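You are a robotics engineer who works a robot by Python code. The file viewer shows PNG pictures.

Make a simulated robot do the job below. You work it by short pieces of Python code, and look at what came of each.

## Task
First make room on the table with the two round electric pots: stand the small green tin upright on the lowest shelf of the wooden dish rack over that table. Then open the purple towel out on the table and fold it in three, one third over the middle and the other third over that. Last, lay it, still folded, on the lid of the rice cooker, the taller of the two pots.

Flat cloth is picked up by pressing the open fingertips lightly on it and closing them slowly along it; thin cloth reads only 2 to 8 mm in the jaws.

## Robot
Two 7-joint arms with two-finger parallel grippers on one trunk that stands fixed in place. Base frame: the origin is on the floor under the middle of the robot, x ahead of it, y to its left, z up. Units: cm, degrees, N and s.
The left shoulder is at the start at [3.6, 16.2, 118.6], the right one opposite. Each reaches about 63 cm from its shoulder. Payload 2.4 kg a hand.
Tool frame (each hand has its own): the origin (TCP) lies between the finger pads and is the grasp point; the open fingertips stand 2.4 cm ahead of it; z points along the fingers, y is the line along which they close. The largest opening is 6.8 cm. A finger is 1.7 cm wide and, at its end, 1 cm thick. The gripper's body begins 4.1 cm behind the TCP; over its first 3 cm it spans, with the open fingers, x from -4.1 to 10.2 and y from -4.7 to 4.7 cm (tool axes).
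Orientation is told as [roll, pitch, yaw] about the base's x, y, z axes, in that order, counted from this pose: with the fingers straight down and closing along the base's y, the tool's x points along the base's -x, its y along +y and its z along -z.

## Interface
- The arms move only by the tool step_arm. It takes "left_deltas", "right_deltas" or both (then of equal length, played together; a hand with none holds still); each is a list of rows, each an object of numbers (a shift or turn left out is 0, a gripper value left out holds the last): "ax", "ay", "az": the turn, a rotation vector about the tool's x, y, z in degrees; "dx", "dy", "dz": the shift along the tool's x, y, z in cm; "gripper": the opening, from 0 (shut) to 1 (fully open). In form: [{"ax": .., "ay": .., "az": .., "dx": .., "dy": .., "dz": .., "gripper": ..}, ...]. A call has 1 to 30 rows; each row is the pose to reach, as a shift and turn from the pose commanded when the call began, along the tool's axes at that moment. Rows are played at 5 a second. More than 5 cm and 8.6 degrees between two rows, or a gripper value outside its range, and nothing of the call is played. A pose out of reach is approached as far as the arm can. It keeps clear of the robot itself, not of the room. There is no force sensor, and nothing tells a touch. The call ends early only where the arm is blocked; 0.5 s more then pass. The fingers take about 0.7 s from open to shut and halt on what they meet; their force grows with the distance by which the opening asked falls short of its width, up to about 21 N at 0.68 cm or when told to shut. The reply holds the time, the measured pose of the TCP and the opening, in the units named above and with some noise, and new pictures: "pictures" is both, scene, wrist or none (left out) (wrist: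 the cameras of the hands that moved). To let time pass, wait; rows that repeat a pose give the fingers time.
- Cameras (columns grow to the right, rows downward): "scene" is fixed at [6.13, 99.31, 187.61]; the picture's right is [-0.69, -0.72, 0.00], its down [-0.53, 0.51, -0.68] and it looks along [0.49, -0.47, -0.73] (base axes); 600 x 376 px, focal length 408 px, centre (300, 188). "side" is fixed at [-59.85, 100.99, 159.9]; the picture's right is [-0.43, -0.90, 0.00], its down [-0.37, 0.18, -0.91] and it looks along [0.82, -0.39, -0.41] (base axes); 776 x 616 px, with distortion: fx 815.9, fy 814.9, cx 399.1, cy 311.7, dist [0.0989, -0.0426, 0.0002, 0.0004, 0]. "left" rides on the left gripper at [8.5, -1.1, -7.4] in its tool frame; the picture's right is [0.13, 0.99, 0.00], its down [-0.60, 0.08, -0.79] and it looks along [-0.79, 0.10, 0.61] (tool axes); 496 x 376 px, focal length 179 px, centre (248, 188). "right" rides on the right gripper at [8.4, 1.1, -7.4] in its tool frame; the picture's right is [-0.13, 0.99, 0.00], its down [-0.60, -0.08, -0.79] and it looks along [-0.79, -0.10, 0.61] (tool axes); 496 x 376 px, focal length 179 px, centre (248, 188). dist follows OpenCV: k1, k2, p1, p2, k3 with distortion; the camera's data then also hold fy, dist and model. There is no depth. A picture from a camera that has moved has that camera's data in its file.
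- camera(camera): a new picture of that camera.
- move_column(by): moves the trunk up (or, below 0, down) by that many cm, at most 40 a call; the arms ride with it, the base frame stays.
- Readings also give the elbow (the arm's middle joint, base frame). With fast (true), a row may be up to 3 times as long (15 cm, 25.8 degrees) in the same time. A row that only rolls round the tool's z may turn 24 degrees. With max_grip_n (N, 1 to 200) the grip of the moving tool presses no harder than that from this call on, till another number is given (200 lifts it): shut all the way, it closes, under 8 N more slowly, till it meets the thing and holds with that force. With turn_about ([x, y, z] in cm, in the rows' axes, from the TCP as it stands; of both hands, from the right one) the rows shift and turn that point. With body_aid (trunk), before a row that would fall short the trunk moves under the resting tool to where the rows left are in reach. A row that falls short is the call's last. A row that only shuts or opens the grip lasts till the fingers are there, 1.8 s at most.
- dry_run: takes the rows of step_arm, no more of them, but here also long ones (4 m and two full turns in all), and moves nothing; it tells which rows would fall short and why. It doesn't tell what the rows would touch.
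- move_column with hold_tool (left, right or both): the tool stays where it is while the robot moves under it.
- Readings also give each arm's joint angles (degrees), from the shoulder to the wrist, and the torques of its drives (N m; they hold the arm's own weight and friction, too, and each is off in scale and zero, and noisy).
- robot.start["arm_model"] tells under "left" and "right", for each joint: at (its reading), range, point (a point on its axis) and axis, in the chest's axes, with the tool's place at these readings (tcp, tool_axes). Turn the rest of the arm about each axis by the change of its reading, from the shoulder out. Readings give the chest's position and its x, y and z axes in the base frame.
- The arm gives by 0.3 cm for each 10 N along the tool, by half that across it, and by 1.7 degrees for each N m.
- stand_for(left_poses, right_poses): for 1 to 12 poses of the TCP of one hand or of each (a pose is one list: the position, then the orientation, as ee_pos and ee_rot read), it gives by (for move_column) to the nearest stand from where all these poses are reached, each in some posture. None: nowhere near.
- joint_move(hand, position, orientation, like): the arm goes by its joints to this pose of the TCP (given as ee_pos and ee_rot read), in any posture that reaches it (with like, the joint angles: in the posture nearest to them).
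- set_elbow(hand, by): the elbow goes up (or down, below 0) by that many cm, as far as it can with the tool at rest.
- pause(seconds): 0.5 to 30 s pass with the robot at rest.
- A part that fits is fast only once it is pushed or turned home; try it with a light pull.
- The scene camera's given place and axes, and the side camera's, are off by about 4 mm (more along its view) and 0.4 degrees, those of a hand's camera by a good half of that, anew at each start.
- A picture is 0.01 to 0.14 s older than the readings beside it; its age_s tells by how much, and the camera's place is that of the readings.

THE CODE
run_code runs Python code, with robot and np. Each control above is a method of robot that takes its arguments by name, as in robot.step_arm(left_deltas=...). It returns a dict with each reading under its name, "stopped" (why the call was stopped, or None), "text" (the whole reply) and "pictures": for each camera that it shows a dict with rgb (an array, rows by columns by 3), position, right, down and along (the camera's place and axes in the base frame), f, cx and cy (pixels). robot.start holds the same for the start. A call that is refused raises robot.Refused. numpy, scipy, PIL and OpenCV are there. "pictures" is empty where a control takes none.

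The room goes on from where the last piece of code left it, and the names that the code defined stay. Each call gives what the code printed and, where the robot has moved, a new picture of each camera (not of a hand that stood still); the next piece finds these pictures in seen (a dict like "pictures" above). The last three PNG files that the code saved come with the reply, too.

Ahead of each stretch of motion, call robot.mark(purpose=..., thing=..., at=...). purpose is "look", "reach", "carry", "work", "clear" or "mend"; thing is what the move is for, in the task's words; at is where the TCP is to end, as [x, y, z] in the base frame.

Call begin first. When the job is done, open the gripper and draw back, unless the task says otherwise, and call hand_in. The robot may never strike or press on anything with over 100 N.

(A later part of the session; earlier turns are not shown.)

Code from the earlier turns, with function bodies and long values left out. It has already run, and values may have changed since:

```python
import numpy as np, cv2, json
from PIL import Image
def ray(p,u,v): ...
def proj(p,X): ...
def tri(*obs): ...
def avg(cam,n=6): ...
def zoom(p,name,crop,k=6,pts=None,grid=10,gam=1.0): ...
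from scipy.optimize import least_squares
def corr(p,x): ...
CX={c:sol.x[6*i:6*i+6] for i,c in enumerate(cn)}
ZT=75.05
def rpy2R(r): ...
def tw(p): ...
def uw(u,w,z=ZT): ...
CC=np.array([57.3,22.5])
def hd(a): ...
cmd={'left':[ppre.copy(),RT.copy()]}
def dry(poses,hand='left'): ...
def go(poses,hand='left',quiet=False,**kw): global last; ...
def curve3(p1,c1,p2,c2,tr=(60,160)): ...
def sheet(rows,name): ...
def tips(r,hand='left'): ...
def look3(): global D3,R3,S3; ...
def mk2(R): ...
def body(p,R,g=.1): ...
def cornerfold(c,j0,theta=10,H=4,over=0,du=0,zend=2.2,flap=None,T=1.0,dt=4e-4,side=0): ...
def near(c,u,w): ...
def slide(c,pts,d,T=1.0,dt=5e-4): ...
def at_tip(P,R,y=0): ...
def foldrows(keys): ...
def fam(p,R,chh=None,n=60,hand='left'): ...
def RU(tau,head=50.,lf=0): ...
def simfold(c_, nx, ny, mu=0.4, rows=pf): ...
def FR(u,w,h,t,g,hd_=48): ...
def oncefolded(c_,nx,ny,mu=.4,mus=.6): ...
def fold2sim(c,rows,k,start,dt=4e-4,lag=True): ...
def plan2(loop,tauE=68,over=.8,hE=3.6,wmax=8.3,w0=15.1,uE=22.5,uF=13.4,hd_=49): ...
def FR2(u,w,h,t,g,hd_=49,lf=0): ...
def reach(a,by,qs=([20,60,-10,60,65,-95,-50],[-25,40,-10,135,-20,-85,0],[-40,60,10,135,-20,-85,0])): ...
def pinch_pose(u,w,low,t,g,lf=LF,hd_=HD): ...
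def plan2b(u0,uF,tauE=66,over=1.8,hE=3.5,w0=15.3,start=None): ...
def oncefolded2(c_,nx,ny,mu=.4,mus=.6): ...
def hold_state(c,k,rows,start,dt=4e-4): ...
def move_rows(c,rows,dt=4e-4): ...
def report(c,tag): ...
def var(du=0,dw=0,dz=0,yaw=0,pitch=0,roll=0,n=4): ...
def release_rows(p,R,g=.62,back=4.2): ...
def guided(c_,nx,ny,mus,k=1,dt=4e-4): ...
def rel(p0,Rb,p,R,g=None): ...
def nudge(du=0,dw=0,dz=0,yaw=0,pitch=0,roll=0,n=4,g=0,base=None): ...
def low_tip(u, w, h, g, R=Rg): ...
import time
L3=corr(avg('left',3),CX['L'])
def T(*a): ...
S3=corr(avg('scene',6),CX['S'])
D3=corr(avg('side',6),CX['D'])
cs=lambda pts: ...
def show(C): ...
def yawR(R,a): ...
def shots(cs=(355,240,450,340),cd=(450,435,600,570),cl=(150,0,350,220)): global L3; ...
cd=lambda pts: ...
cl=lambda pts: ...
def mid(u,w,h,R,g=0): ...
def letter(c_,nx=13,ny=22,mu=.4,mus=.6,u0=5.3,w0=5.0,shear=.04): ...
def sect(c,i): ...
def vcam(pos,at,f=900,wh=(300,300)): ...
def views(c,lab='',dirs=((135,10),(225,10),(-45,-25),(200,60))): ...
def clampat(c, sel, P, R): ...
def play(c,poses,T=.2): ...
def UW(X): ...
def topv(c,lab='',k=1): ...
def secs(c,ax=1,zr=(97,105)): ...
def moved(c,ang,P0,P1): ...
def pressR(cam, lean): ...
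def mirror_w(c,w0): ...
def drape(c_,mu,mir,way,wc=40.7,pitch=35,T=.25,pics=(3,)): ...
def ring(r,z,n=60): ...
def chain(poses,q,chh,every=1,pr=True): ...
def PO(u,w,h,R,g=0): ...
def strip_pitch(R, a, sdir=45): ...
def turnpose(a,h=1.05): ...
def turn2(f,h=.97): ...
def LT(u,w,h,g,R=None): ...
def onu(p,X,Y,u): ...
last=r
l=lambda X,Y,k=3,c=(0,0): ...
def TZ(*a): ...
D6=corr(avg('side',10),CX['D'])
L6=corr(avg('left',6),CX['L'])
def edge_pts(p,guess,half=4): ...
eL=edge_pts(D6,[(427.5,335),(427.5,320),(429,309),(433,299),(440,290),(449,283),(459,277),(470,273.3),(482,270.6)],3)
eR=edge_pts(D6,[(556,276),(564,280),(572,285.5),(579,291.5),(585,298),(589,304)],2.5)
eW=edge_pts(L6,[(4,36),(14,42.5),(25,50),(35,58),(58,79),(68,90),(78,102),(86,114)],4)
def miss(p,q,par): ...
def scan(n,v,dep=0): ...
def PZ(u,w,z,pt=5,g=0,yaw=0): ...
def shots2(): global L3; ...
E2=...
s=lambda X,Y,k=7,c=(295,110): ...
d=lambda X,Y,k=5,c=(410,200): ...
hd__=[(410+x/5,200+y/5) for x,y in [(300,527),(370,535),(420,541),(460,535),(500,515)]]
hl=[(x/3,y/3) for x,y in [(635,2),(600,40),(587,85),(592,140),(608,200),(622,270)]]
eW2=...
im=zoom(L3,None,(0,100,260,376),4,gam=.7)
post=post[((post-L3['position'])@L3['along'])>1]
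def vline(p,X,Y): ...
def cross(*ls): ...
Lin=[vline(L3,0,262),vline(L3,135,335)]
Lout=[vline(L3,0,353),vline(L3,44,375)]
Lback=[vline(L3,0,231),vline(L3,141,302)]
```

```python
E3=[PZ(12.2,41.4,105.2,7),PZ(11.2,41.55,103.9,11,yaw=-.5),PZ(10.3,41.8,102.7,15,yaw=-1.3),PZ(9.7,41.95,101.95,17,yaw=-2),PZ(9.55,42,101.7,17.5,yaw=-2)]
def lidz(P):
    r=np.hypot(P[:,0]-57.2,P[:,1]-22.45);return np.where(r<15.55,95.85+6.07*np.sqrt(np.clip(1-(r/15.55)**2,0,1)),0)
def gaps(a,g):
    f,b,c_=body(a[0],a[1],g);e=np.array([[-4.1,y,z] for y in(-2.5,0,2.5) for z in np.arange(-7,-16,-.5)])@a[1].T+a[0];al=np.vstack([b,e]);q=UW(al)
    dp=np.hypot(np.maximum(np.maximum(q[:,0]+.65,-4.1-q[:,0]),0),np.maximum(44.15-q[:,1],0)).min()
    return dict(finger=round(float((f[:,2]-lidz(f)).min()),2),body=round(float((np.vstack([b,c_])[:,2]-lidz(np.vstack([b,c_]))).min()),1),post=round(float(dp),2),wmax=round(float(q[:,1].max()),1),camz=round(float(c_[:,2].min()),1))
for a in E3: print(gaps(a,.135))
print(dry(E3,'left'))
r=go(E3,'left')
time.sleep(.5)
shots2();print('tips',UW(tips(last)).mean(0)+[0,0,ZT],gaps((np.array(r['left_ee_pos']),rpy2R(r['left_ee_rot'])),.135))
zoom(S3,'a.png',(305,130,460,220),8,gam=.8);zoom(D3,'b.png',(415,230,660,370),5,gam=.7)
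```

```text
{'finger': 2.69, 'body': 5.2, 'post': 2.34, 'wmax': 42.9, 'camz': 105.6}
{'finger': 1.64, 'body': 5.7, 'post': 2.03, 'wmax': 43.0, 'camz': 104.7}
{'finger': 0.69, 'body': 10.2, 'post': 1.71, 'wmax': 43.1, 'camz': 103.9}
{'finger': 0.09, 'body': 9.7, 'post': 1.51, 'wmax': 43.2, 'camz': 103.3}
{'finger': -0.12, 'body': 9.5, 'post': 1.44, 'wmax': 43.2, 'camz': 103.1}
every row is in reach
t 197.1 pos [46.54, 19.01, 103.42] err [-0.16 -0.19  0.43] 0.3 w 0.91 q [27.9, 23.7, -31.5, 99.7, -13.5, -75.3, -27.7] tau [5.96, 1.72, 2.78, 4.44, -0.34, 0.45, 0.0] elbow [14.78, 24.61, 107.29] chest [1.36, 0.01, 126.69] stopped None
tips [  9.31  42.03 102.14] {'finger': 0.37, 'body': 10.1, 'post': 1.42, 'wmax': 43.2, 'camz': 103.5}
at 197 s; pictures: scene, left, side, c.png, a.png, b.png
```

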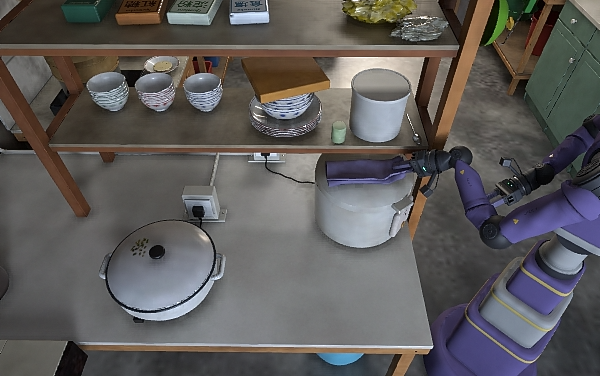

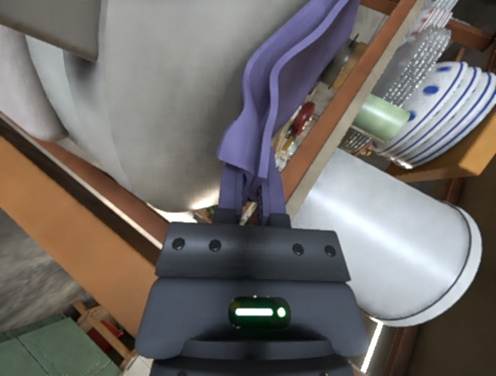

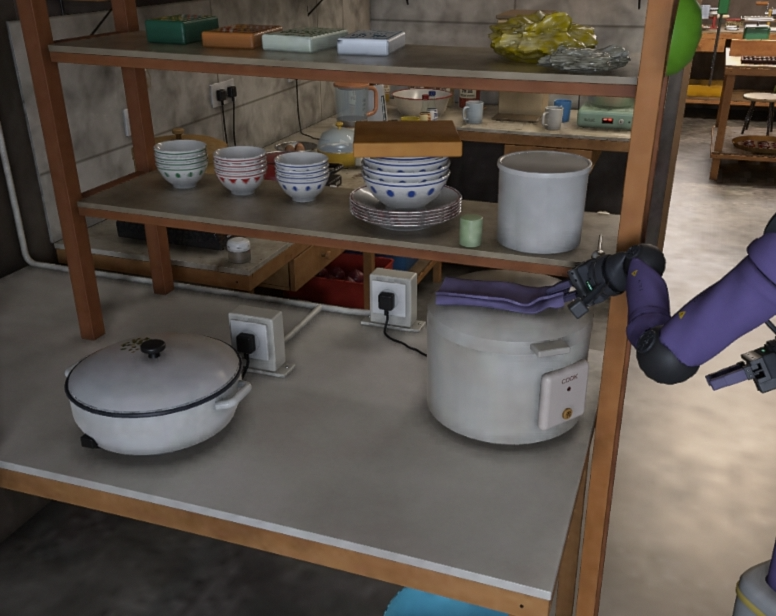

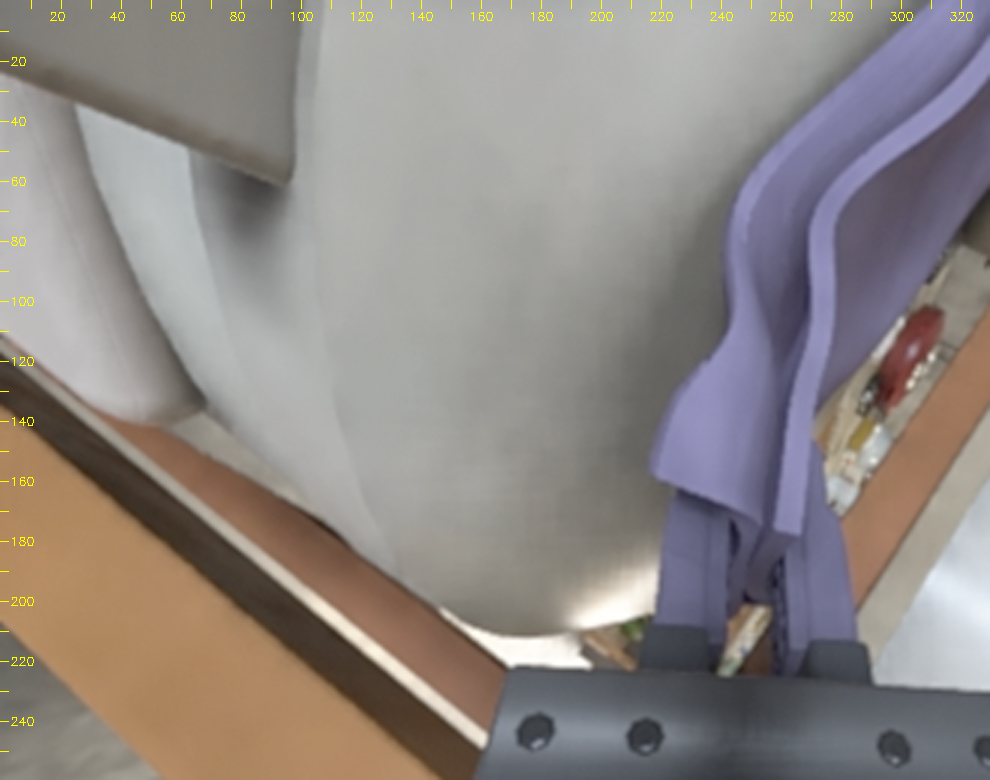

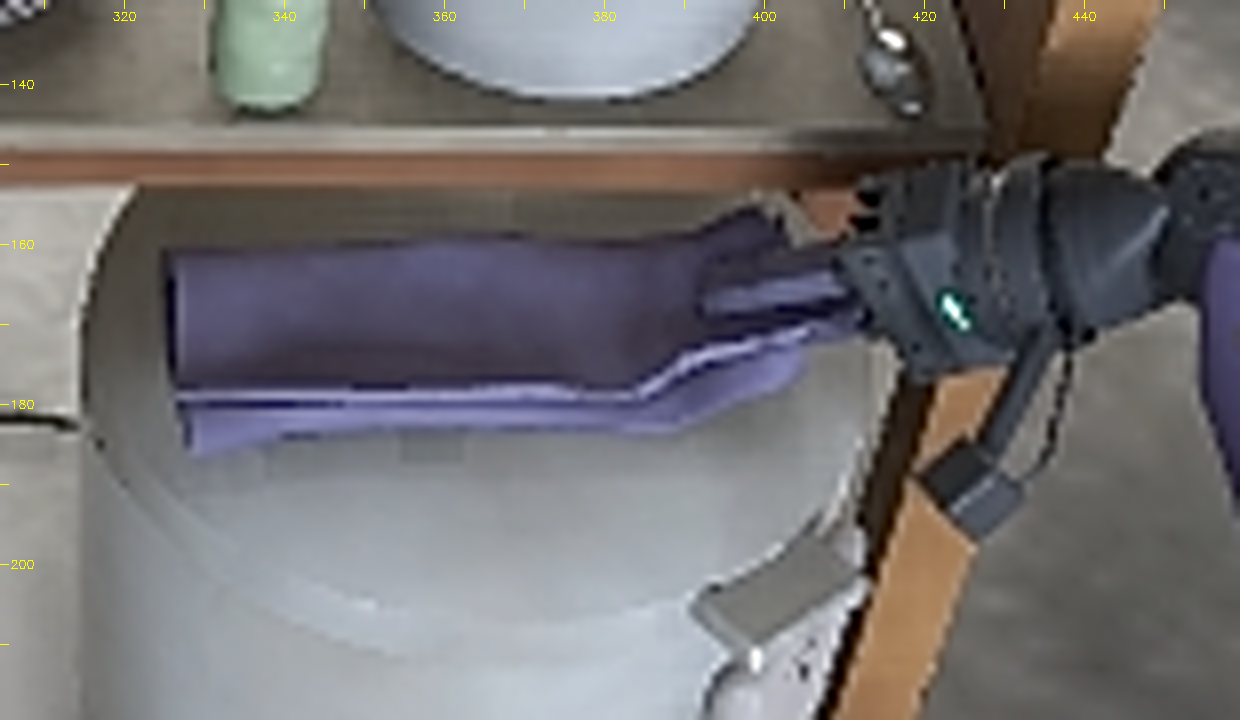

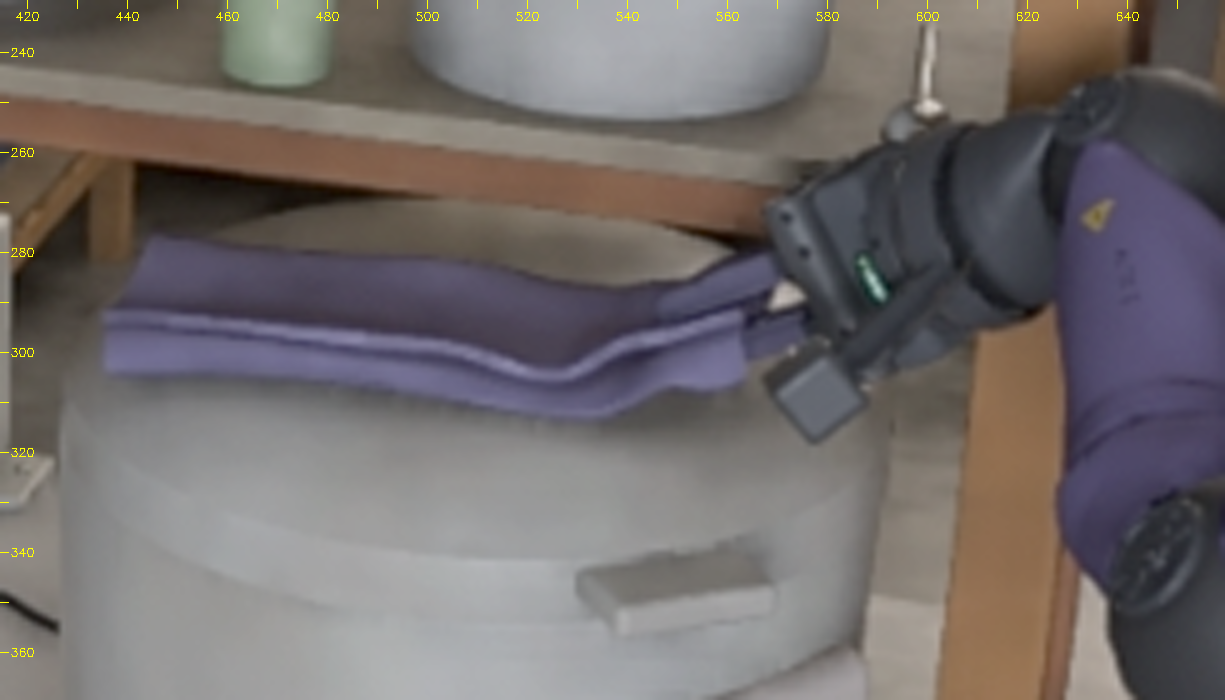

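```python
pc,Rf=cmd['left'];upv=Rf[:,1]*np.sign(Rf[2,1]);b=hd(214)
def RL(g,back,dz,lead=0): return (pc+upv*(max(g*3.4-.46,0)+lead)+b*back+[0,0,dz],Rf,g)
F1=[RL(.2,0,0,.2),RL(.42,0,0,.15),RL(.56,0,0,.05),RL(.56,.25,-.03),RL(.56,1.6,-.3),RL(.56,3.2,-.7),RL(.56,4.7,-1.0),RL(.56,5.6,-1.0)]
off=np.array([-.16,-.19,.43])
for a in F1: print(gaps((a[0]+off,a[1]),a[2]),UW(body(a[0]+off,a[1],a[2])[0])[:4,0].max().round(1))
print(dry(F1,'left'))
```

```text
{'finger': 0.51, 'body': 10.3, 'post': 1.37, 'wmax': 43.3, 'camz': 103.9} 9.4
{'finger': 0.47, 'body': 10.7, 'post': 1.41, 'wmax': 43.4, 'camz': 104.5} 9.4
{'finger': 0.41, 'body': 11.0, 'post': 1.45, 'wmax': 43.4, 'camz': 104.8} 9.3
{'finger': 0.42, 'body': 11.0, 'post': 1.39, 'wmax': 43.3, 'camz': 104.7} 9.1
{'finger': 0.65, 'body': 11.4, 'post': 1.41, 'wmax': 43.1, 'camz': 104.4} 7.8
{'finger': 1.05, 'body': 12.1, 'post': 1.4, 'wmax': 42.8, 'camz': 104.0} 6.2
{'finger': 1.91, 'body': 101.7, 'post': 1.66, 'wmax': 42.5, 'camz': 103.7} 4.7
{'finger': 3.16, 'body': 101.7, 'post': 1.83, 'wmax': 42.3, 'camz': 103.7} 3.8
every row is in reach
at 197 s; pictures: scene, side
```

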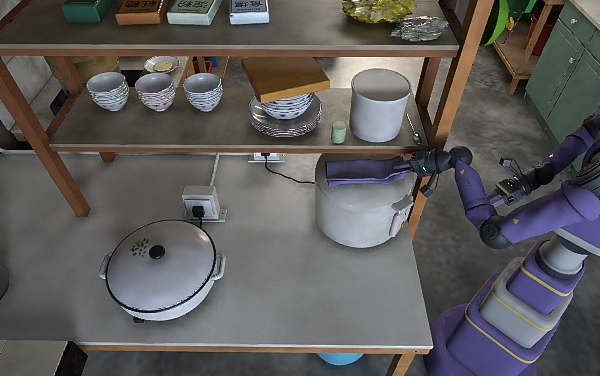

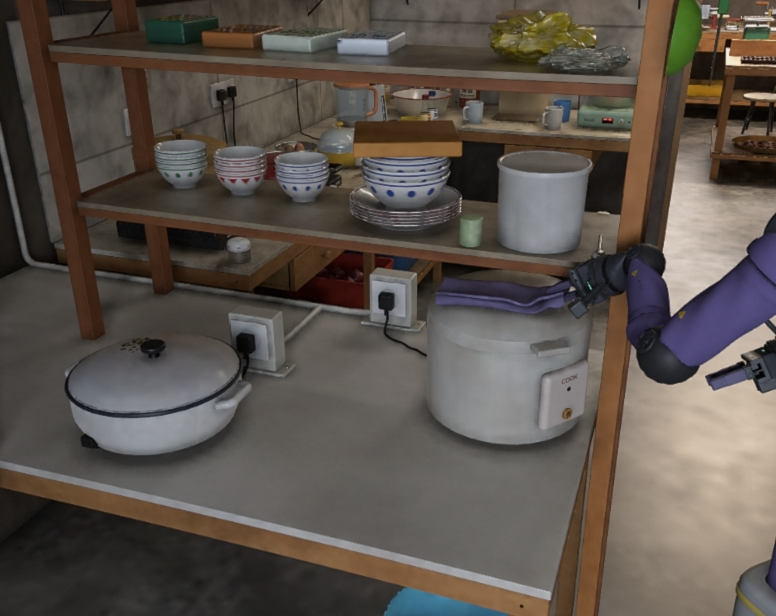

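```python
robot.mark(purpose='clear',thing='purple towel on the lid of the rice cooker',at=[float(x) for x in F1[-1][0]])
r=go(F1,'left')
time.sleep(1.0)
shots2();print('tips',UW(tips(last)).round(1)[:,:2].tolist())
zoom(S3,'a.png',(305,130,460,220),8,gam=.8);zoom(D3,'b.png',(415,230,660,370),5,gam=.7)
zoom(L3,'c.png',(120,0,400,230),4,gam=.7)
```

```text
t 199.1 pos [42.63, 16.31, 103.63] err [-0.08 -0.2   0.43] 0.3 w 3.8 q [22.3, 22.6, -34.2, 110.9, -18.5, -83.5, -26.2] tau [5.27, 0.41, 2.51, 3.81, -0.46, 0.44, 0.0] elbow [12.83, 24.05, 106.23] chest [1.33, -0.0, 126.7] stopped None
tips [[3.4, 41.8], [2.8, 41.7], [3.9, 40.2], [3.4, 40.1], [5.4, 42.2], [5.9, 42.3], [5.9, 40.6], [6.4, 40.7]]
at 199 s; pictures: scene, left, side, a.png, b.png, c.png
```

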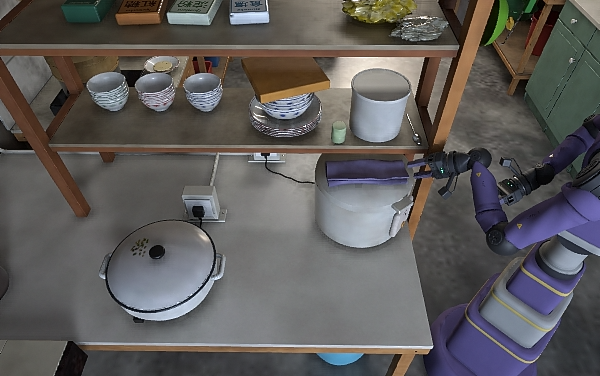

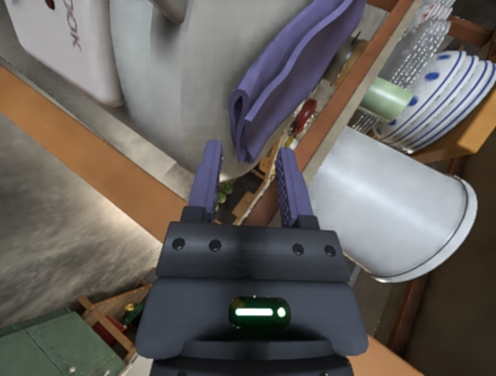

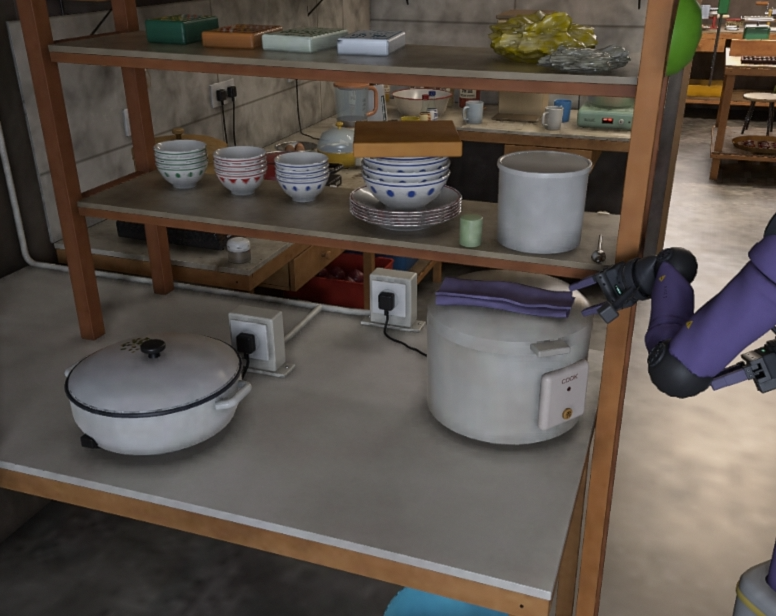

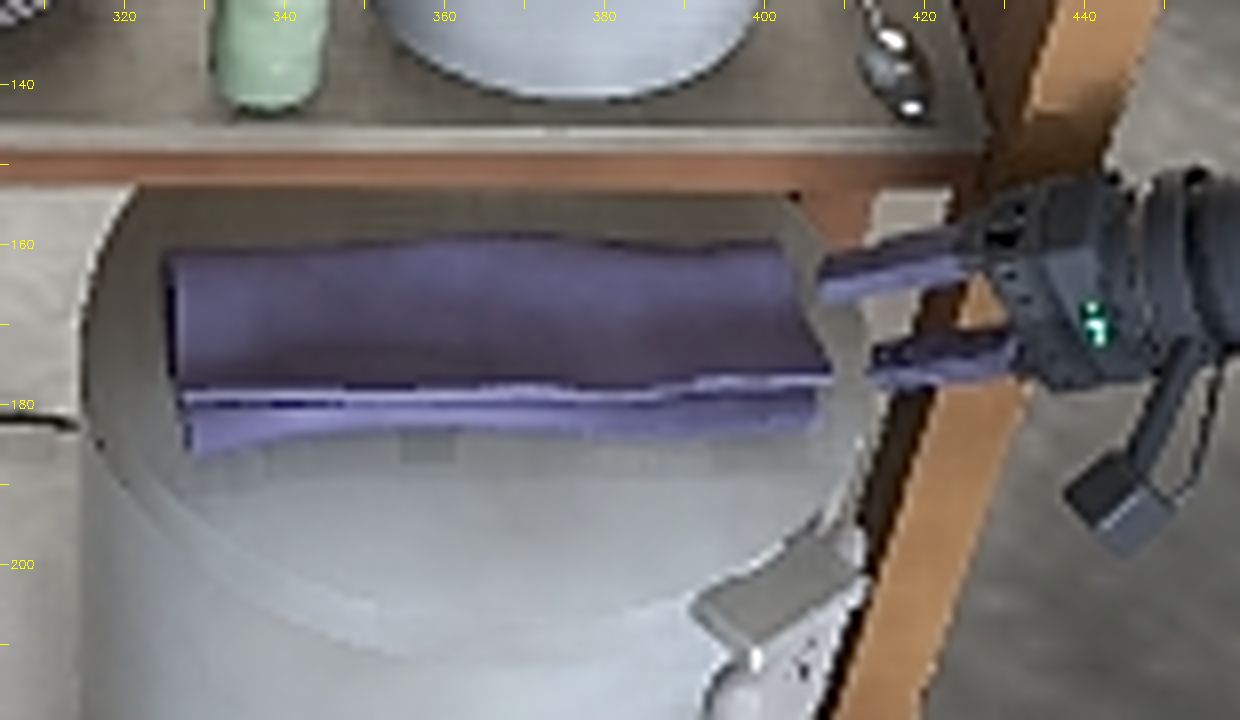

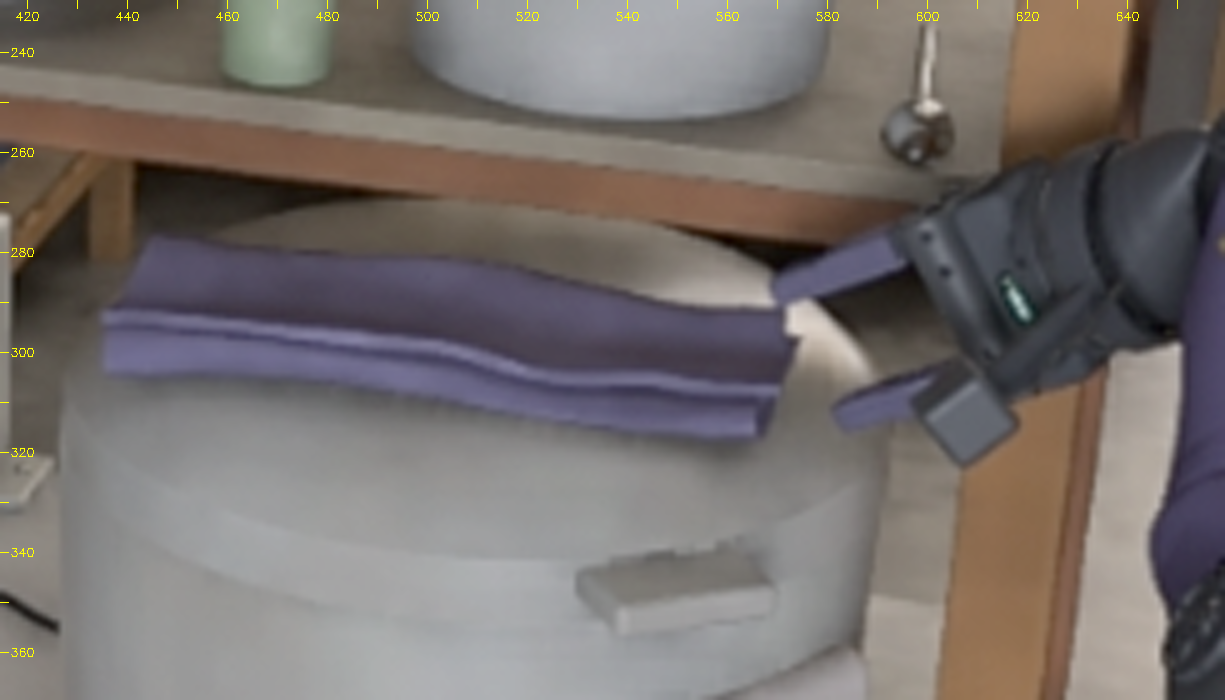

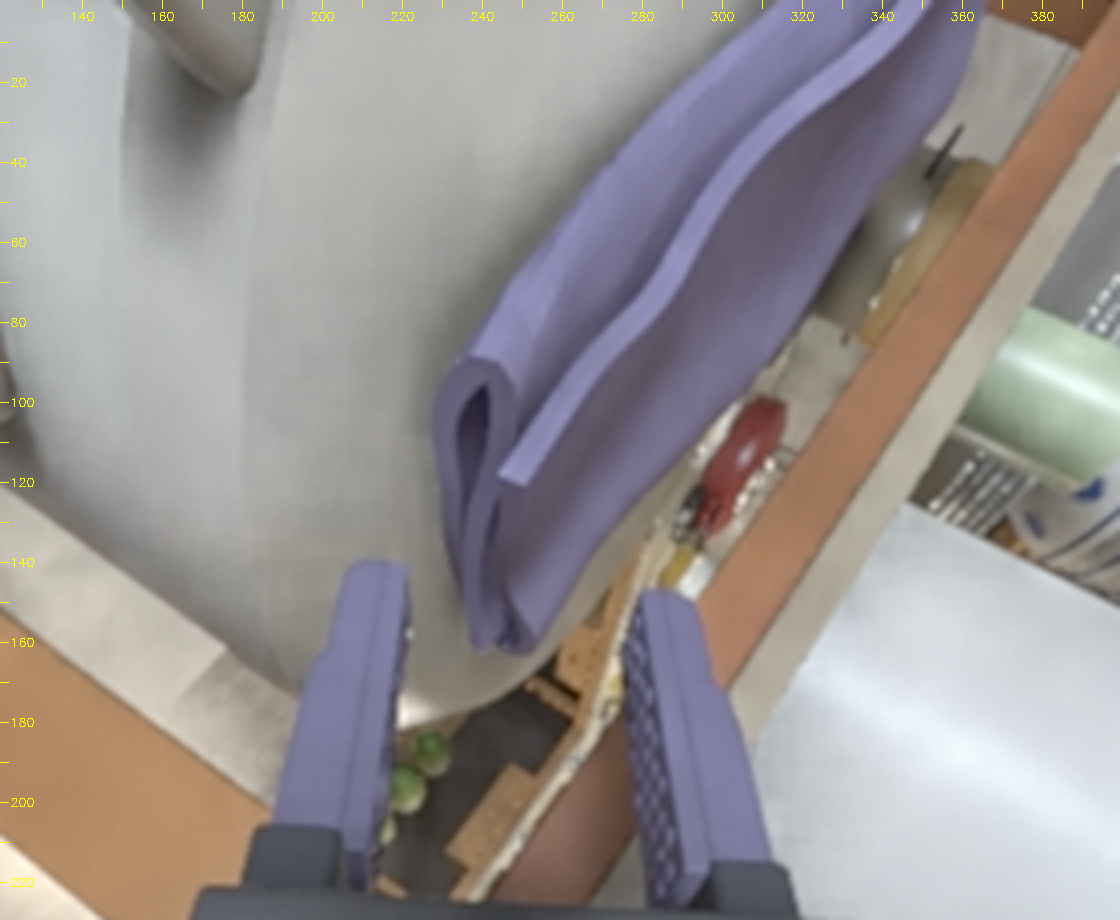

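```python
Sb,Db=S3,D3
pc,Rf=cmd['left']
G1=[(pc+hd(200)*1.2+[0,0,.3],Rf,.62),(pc+hd(192)*3.6+[0,0,.8],yawR(Rf,-2),.75),(pc+hd(182)*6.8+[0,0,1.3],yawR(Rf,-6),.9),(pc+hd(174)*9.8+[0,0,1.6],yawR(Rf,-10),1),(pc+hd(170)*12+[0,0,1.8],yawR(Rf,-13),1),(pc+hd(169)*12.8+[0,0,1.8],yawR(Rf,-14),1)]
for a in G1: print(gaps((a[0]+off,a[1]),a[2]))
t_=dry(G1,'left');print(t_)
if 'every row' in str(t_):
    robot.mark(purpose='clear',thing='purple towel on the lid of the rice cooker',at=[float(x) for x in G1[-1][0]])
    r=go(G1,'left')
time.sleep(3.5)
shots2()
zoom(S3,'a.png',(305,110,440,240),8,gam=.8);zoom(D3,'b.png',(415,200,620,450),4,gam=.7)
Image.fromarray(cv2.resize((255*(L3['rgb']/255.)**.7).astype(np.uint8),None,fx=2,fy=2,interpolation=cv2.INTER_CUBIC)).save('c.png')
g0=Db['rgb'][270:322,430:566].astype(np.float32).mean(2);g1=D3['rgb'][270:322,430:566].astype(np.float32).mean(2)
print('shift px',cv2.phaseCorrelate(g0,g1,cv2.createHanningWindow(g0.shape[::-1],cv2.CV_32F)))
```

```text
{'finger': 5.87, 'body': 102.0, 'post': 2.33, 'wmax': 41.8, 'camz': 104.0}
{'finger': 9.68, 'body': 102.5, 'post': 4.24, 'wmax': 40.2, 'camz': 104.5}
{'finger': 100.16, 'body': 103.0, 'post': 7.03, 'wmax': 37.1, 'camz': 105.0}
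{'finger': 100.18, 'body': 103.3, 'post': 10.18, 'wmax': 34.0, 'camz': 105.3}
{'finger': 100.38, 'body': 103.5, 'post': 12.57, 'wmax': 31.7, 'camz': 105.5}
{'finger': 100.38, 'body': 103.5, 'post': 13.42, 'wmax': 30.9, 'camz': 105.5}
left hand would fall short: row 5, 6 (row 5: joint 4 at its end (1 is at the shoulder); short by 0.8 cm and 1.0 degrees; the last pose is in reach with the trunk moved by 5.0 cm; with body_aid the robot looks for a place from which the rows are in reach)
shift px ((0.0607589162979707, 0.036661722303534816), 1.008035381144457)
at 199 s; pictures: scene, side, a.png, b.png, c.png
```

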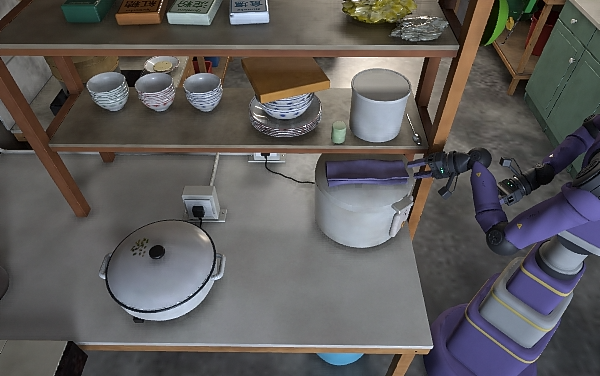

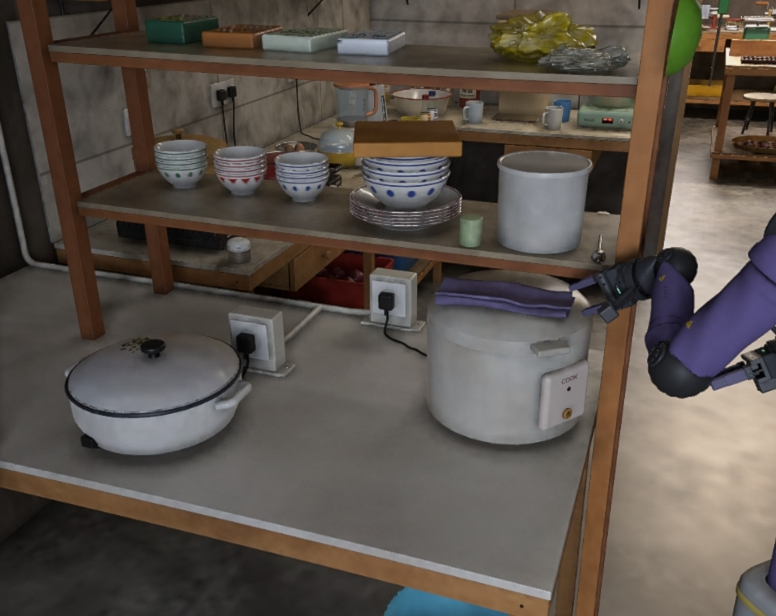

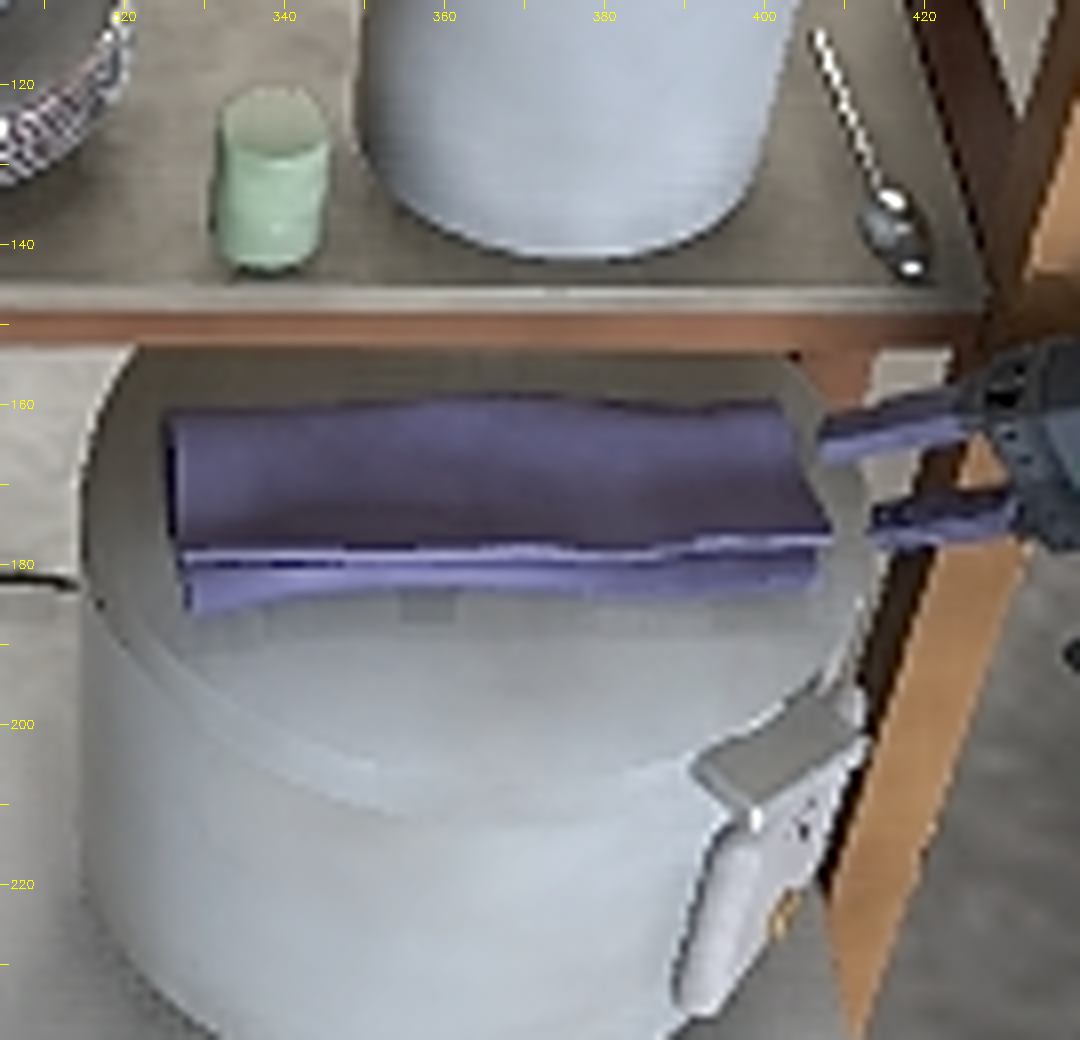

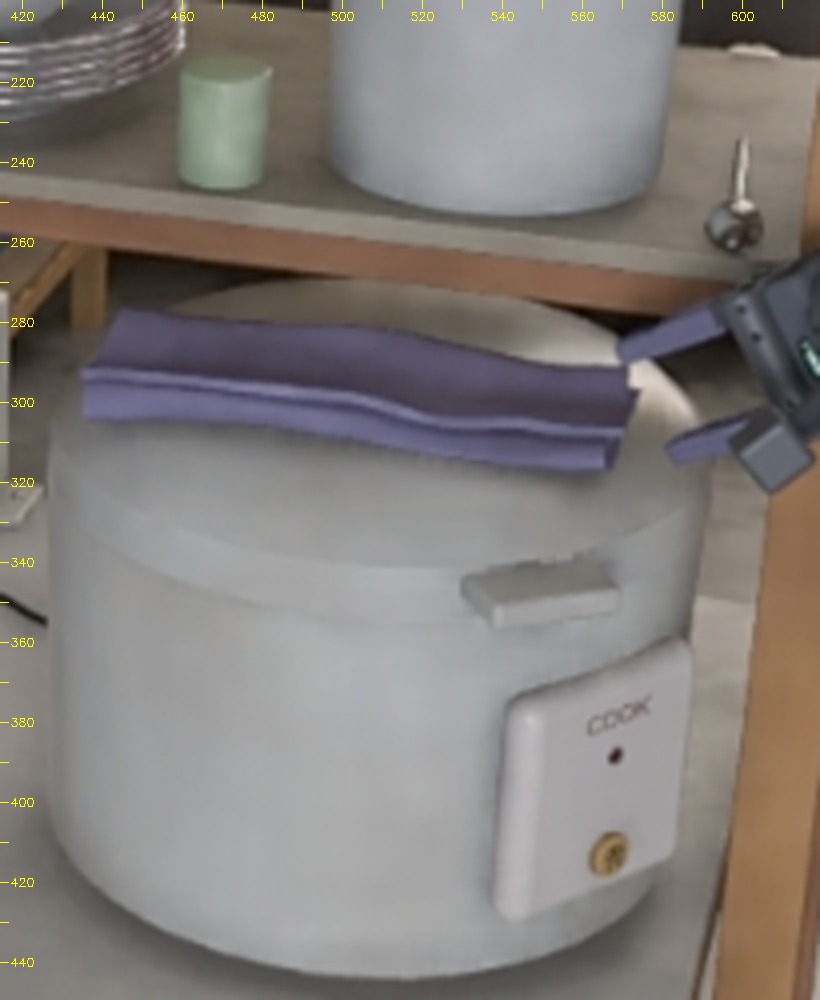

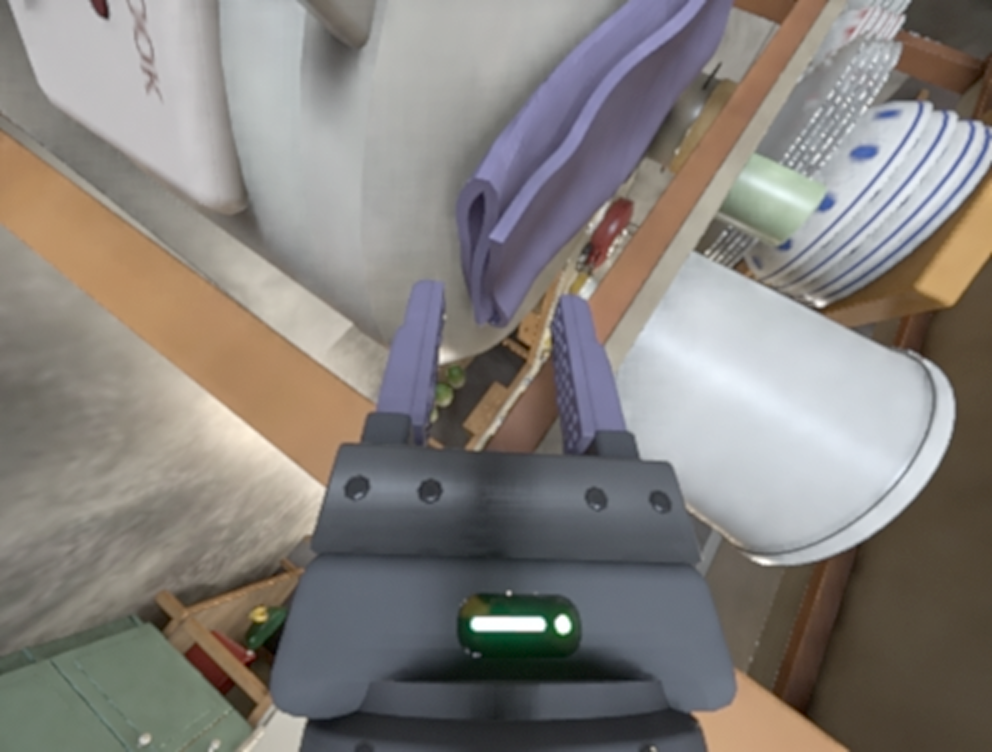

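```python
def RR(d_,head,dz,pt,yw,g): return (pc+hd(head)*d_+[0,0,dz],yawR(strip_pitch(Rf,pt),yw),g)
G1=[RR(1.2,200,.2,-1,0,.62),RR(3.6,190,.6,-4,-2,.75),RR(6.8,177,.9,-8,-5,.9),RR(9.8,166,1.0,-12,-9,1),RR(12.2,160,1.0,-15,-12,1),RR(13.2,158,1.0,-16,-13,1)]
for a in G1: print(gaps((a[0]+off,a[1]),a[2]),round(body(a[0]+off,a[1],a[2])[0][:,2].min(),1))
t_=dry(G1,'left');print(t_)
if 'every row' in str(t_):
    robot.mark(purpose='clear',thing='purple towel on the lid of the rice cooker',at=[float(x) for x in G1[-1][0]])
    r=go(G1,'left')
    time.sleep(3.0)
    shots2()
    zoom(S3,'a.png',(305,110,440,240),8,gam=.8);zoom(D3,'b.png',(415,200,620,450),4,gam=.7)
    Image.fromarray(cv2.resize((255*(L3['rgb']/255.)**.7).astype(np.uint8),None,fx=2,fy=2,interpolation=cv2.INTER_CUBIC)).save('c.png')
    g1=D3['rgb'][270:322,430:566].astype(np.float32).mean(2)
    g0=Db['rgb'][270:322,430:566].astype(np.float32).mean(2)
    print('shift px',cv2.phaseCorrelate(g0,g1,cv2.createHanningWindow(g0.shape[::-1],cv2.CV_32F)))
```

```text
{'finger': 5.84, 'body': 101.8, 'post': 2.33, 'wmax': 41.8, 'camz': 103.9} 99.9
{'finger': 99.92, 'body': 101.9, 'post': 4.36, 'wmax': 40.1, 'camz': 104.1} 99.9
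{'finger': 99.81, 'body': 101.9, 'post': 7.49, 'wmax': 36.7, 'camz': 104.2} 99.8
{'finger': 99.64, 'body': 101.7, 'post': 11.14, 'wmax': 33.1, 'camz': 104.1} 99.6
{'finger': 99.7, 'body': 101.5, 'post': 14.06, 'wmax': 30.2, 'camz': 103.9} 99.7
{'finger': 99.71, 'body': 101.4, 'post': 15.24, 'wmax': 29.0, 'camz': 103.9} 99.7
every row is in reach
t 200.8 pos [30.41, 21.28, 104.54] err [-0.06 -0.18  0.34] 0.4 w 6.79 q [-14.7, 54.6, -31.3, 139.7, -40.3, -68.8, -7.0] tau [1.11, 4.56, 2.81, 4.26, -0.66, -0.04, -0.03] elbow [0.2, 35.01, 111.56] chest [1.17, 0.07, 126.8] stopped None
shift px ((-0.10382260272187693, -0.02192165565956472), 0.8587228280526621)
at 201 s; pictures: scene, left, side, a.png, b.png, c.png
```

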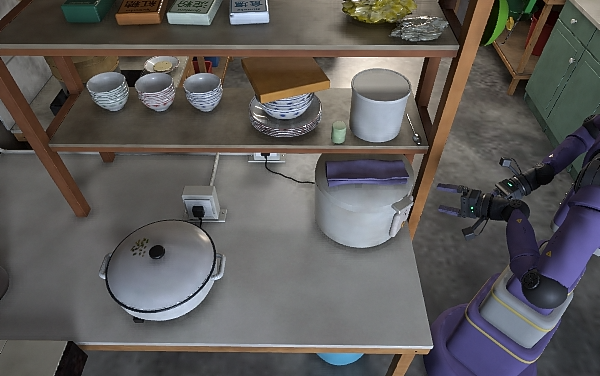

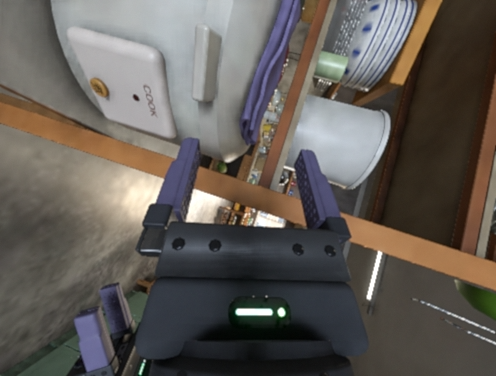

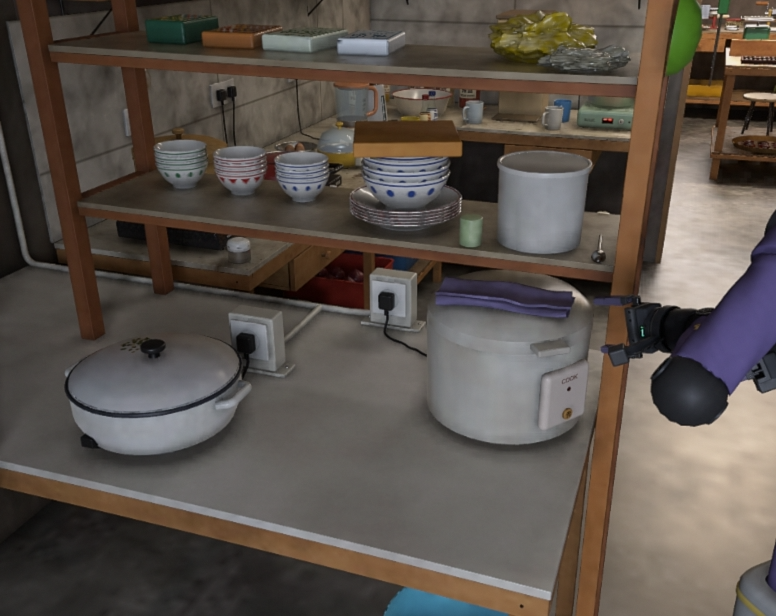

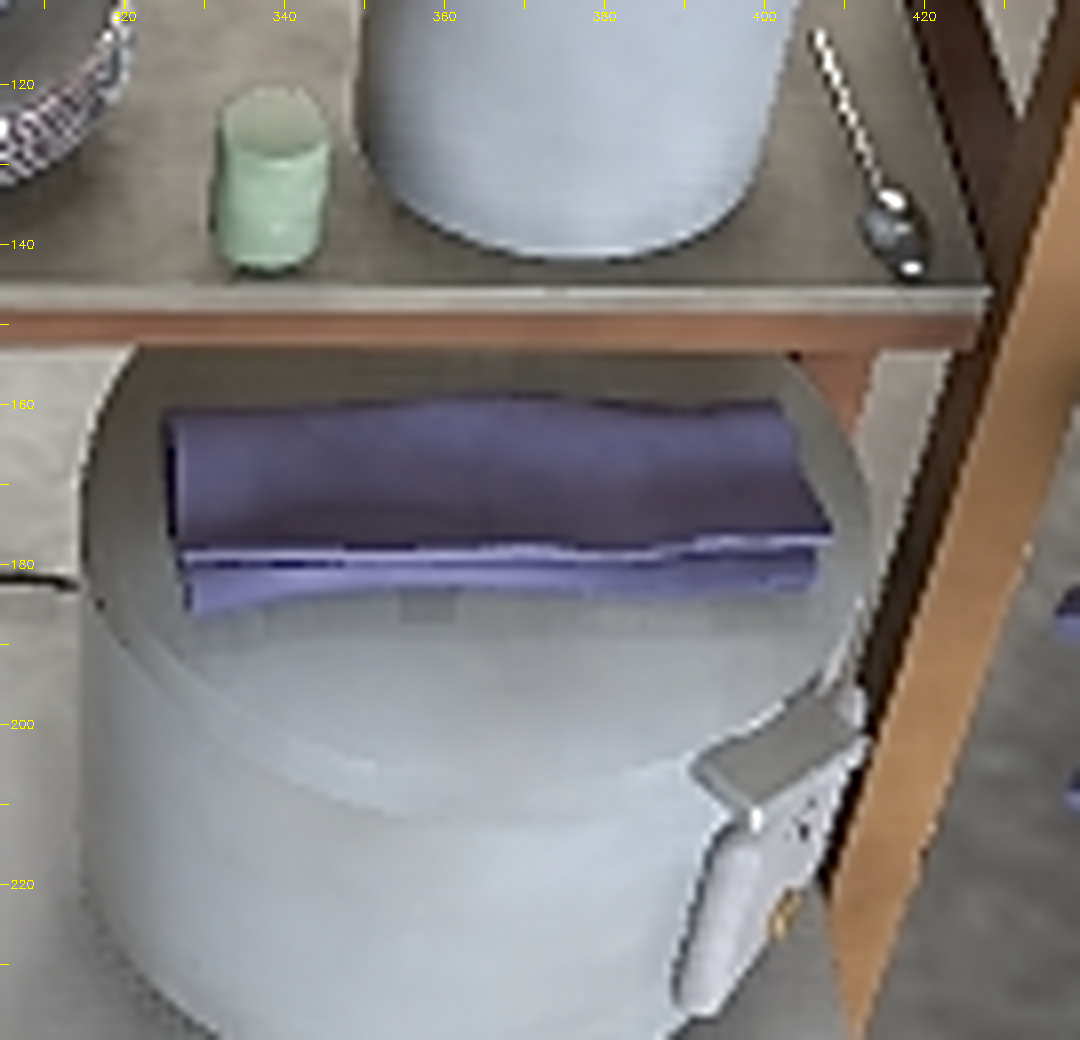

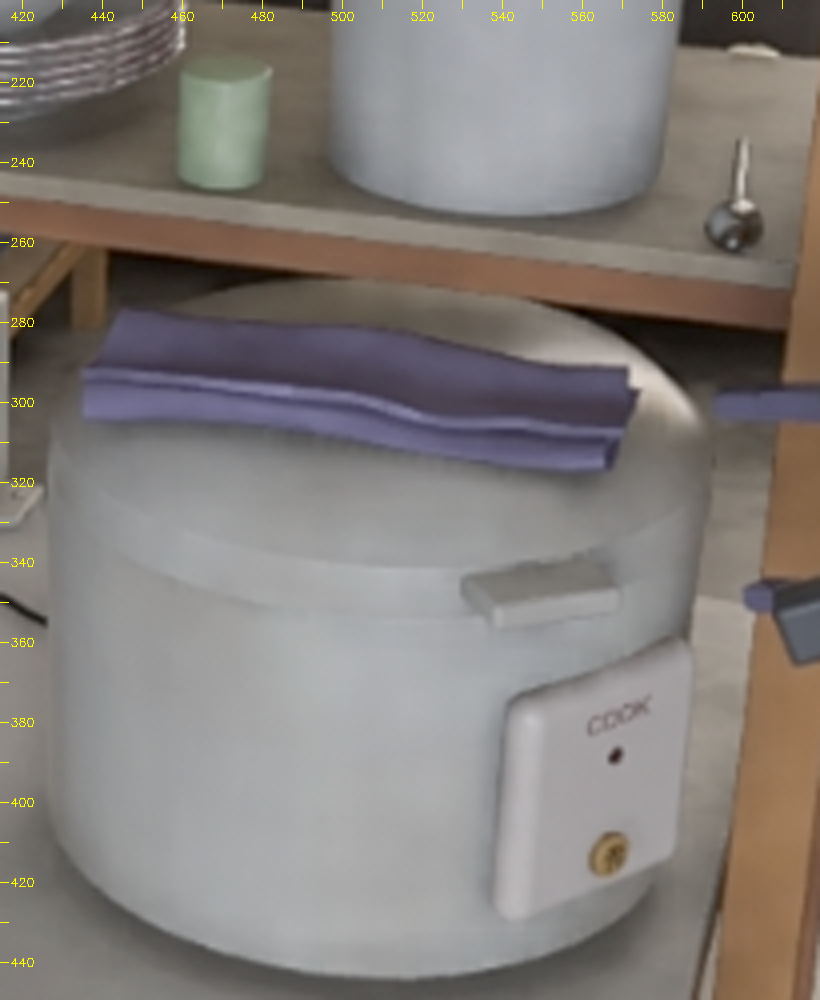

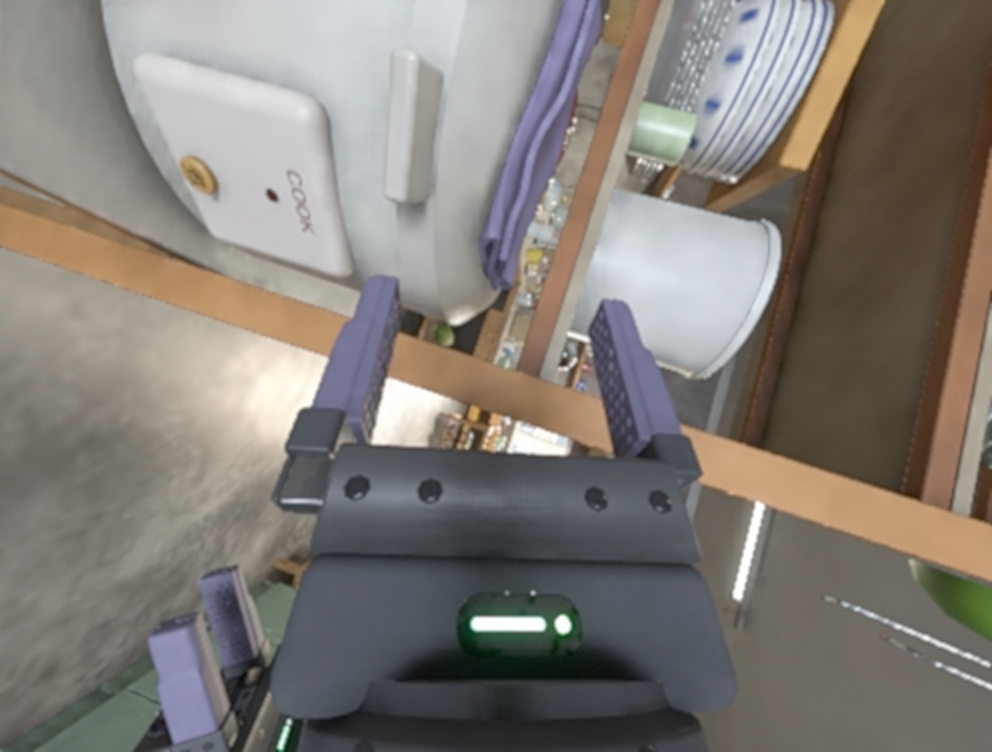

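```python
Db=corr(avg('side',4),CX['D'])
r=robot.pause(seconds=3)
look3();D3=corr(avg('side',4),CX['D'])
g0=Db['rgb'][270:322,430:580].astype(np.float32).mean(2);g1=D3['rgb'][270:322,430:580].astype(np.float32).mean(2)
print('shift px',cv2.phaseCorrelate(g0,g1,cv2.createHanningWindow(g0.shape[::-1],cv2.CV_32F)))
s=lambda X,Y,k=8,c=(305,110):(S3,c[0]+X/k,c[1]+Y/k)
d=lambda X,Y,k=4,c=(415,200):(D3,c[0]+X/k,c[1]+Y/k)
for n,a,b_ in (('A',(180,555),(83,373)),('fold1 far',(190,612),(85,418)),('fold2 far',(170,415),(122,312)),('B',(832,541),(623,432)),('fold1 near',(815,585),(610,468)),('fold2 near',(780,405),(627,369))):
    P,res=tri(s(*a),d(*b_));print(n,P,'r',round(np.linalg.norm(P[:2]-CC[:2]),1),res)
st=robot.start['pictures']
sheet([[st['side']['rgb'],D3['rgb']]],'a.png');sheet([[st['scene']['rgb'],S3['rgb']]],'b.png')
print(r['left_gripper_width'],r['right_gripper_width'],r['left_ee_pos'],r['right_ee_pos'])
```

```text
shift px ((0.07130616144780788, 0.07944047462953208), 0.8712286124994726)
A [ 59.63  36.91 101.51] r 14.6 [0.05, 0.05]
fold1 far [58.44 37.46 99.83] r 15.0 [0.01, 0.01]
fold2 far [ 64.77  32.1  101.77] r 12.2 [0.11, 0.11]
B [ 43.3   19.47 101.84] r 14.3 [0.05, 0.05]
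fold1 near [ 43.06  20.24 100.33] r 14.4 [0.14, 0.14]
fold2 near [ 48.93  15.06 101.82] r 11.2 [0.02, 0.02]
6.79 2.71 [30.4, 21.29, 104.55] [23.93, 2.99, 94.02]
at 204 s; pictures: scene, side, a.png, b.png
```

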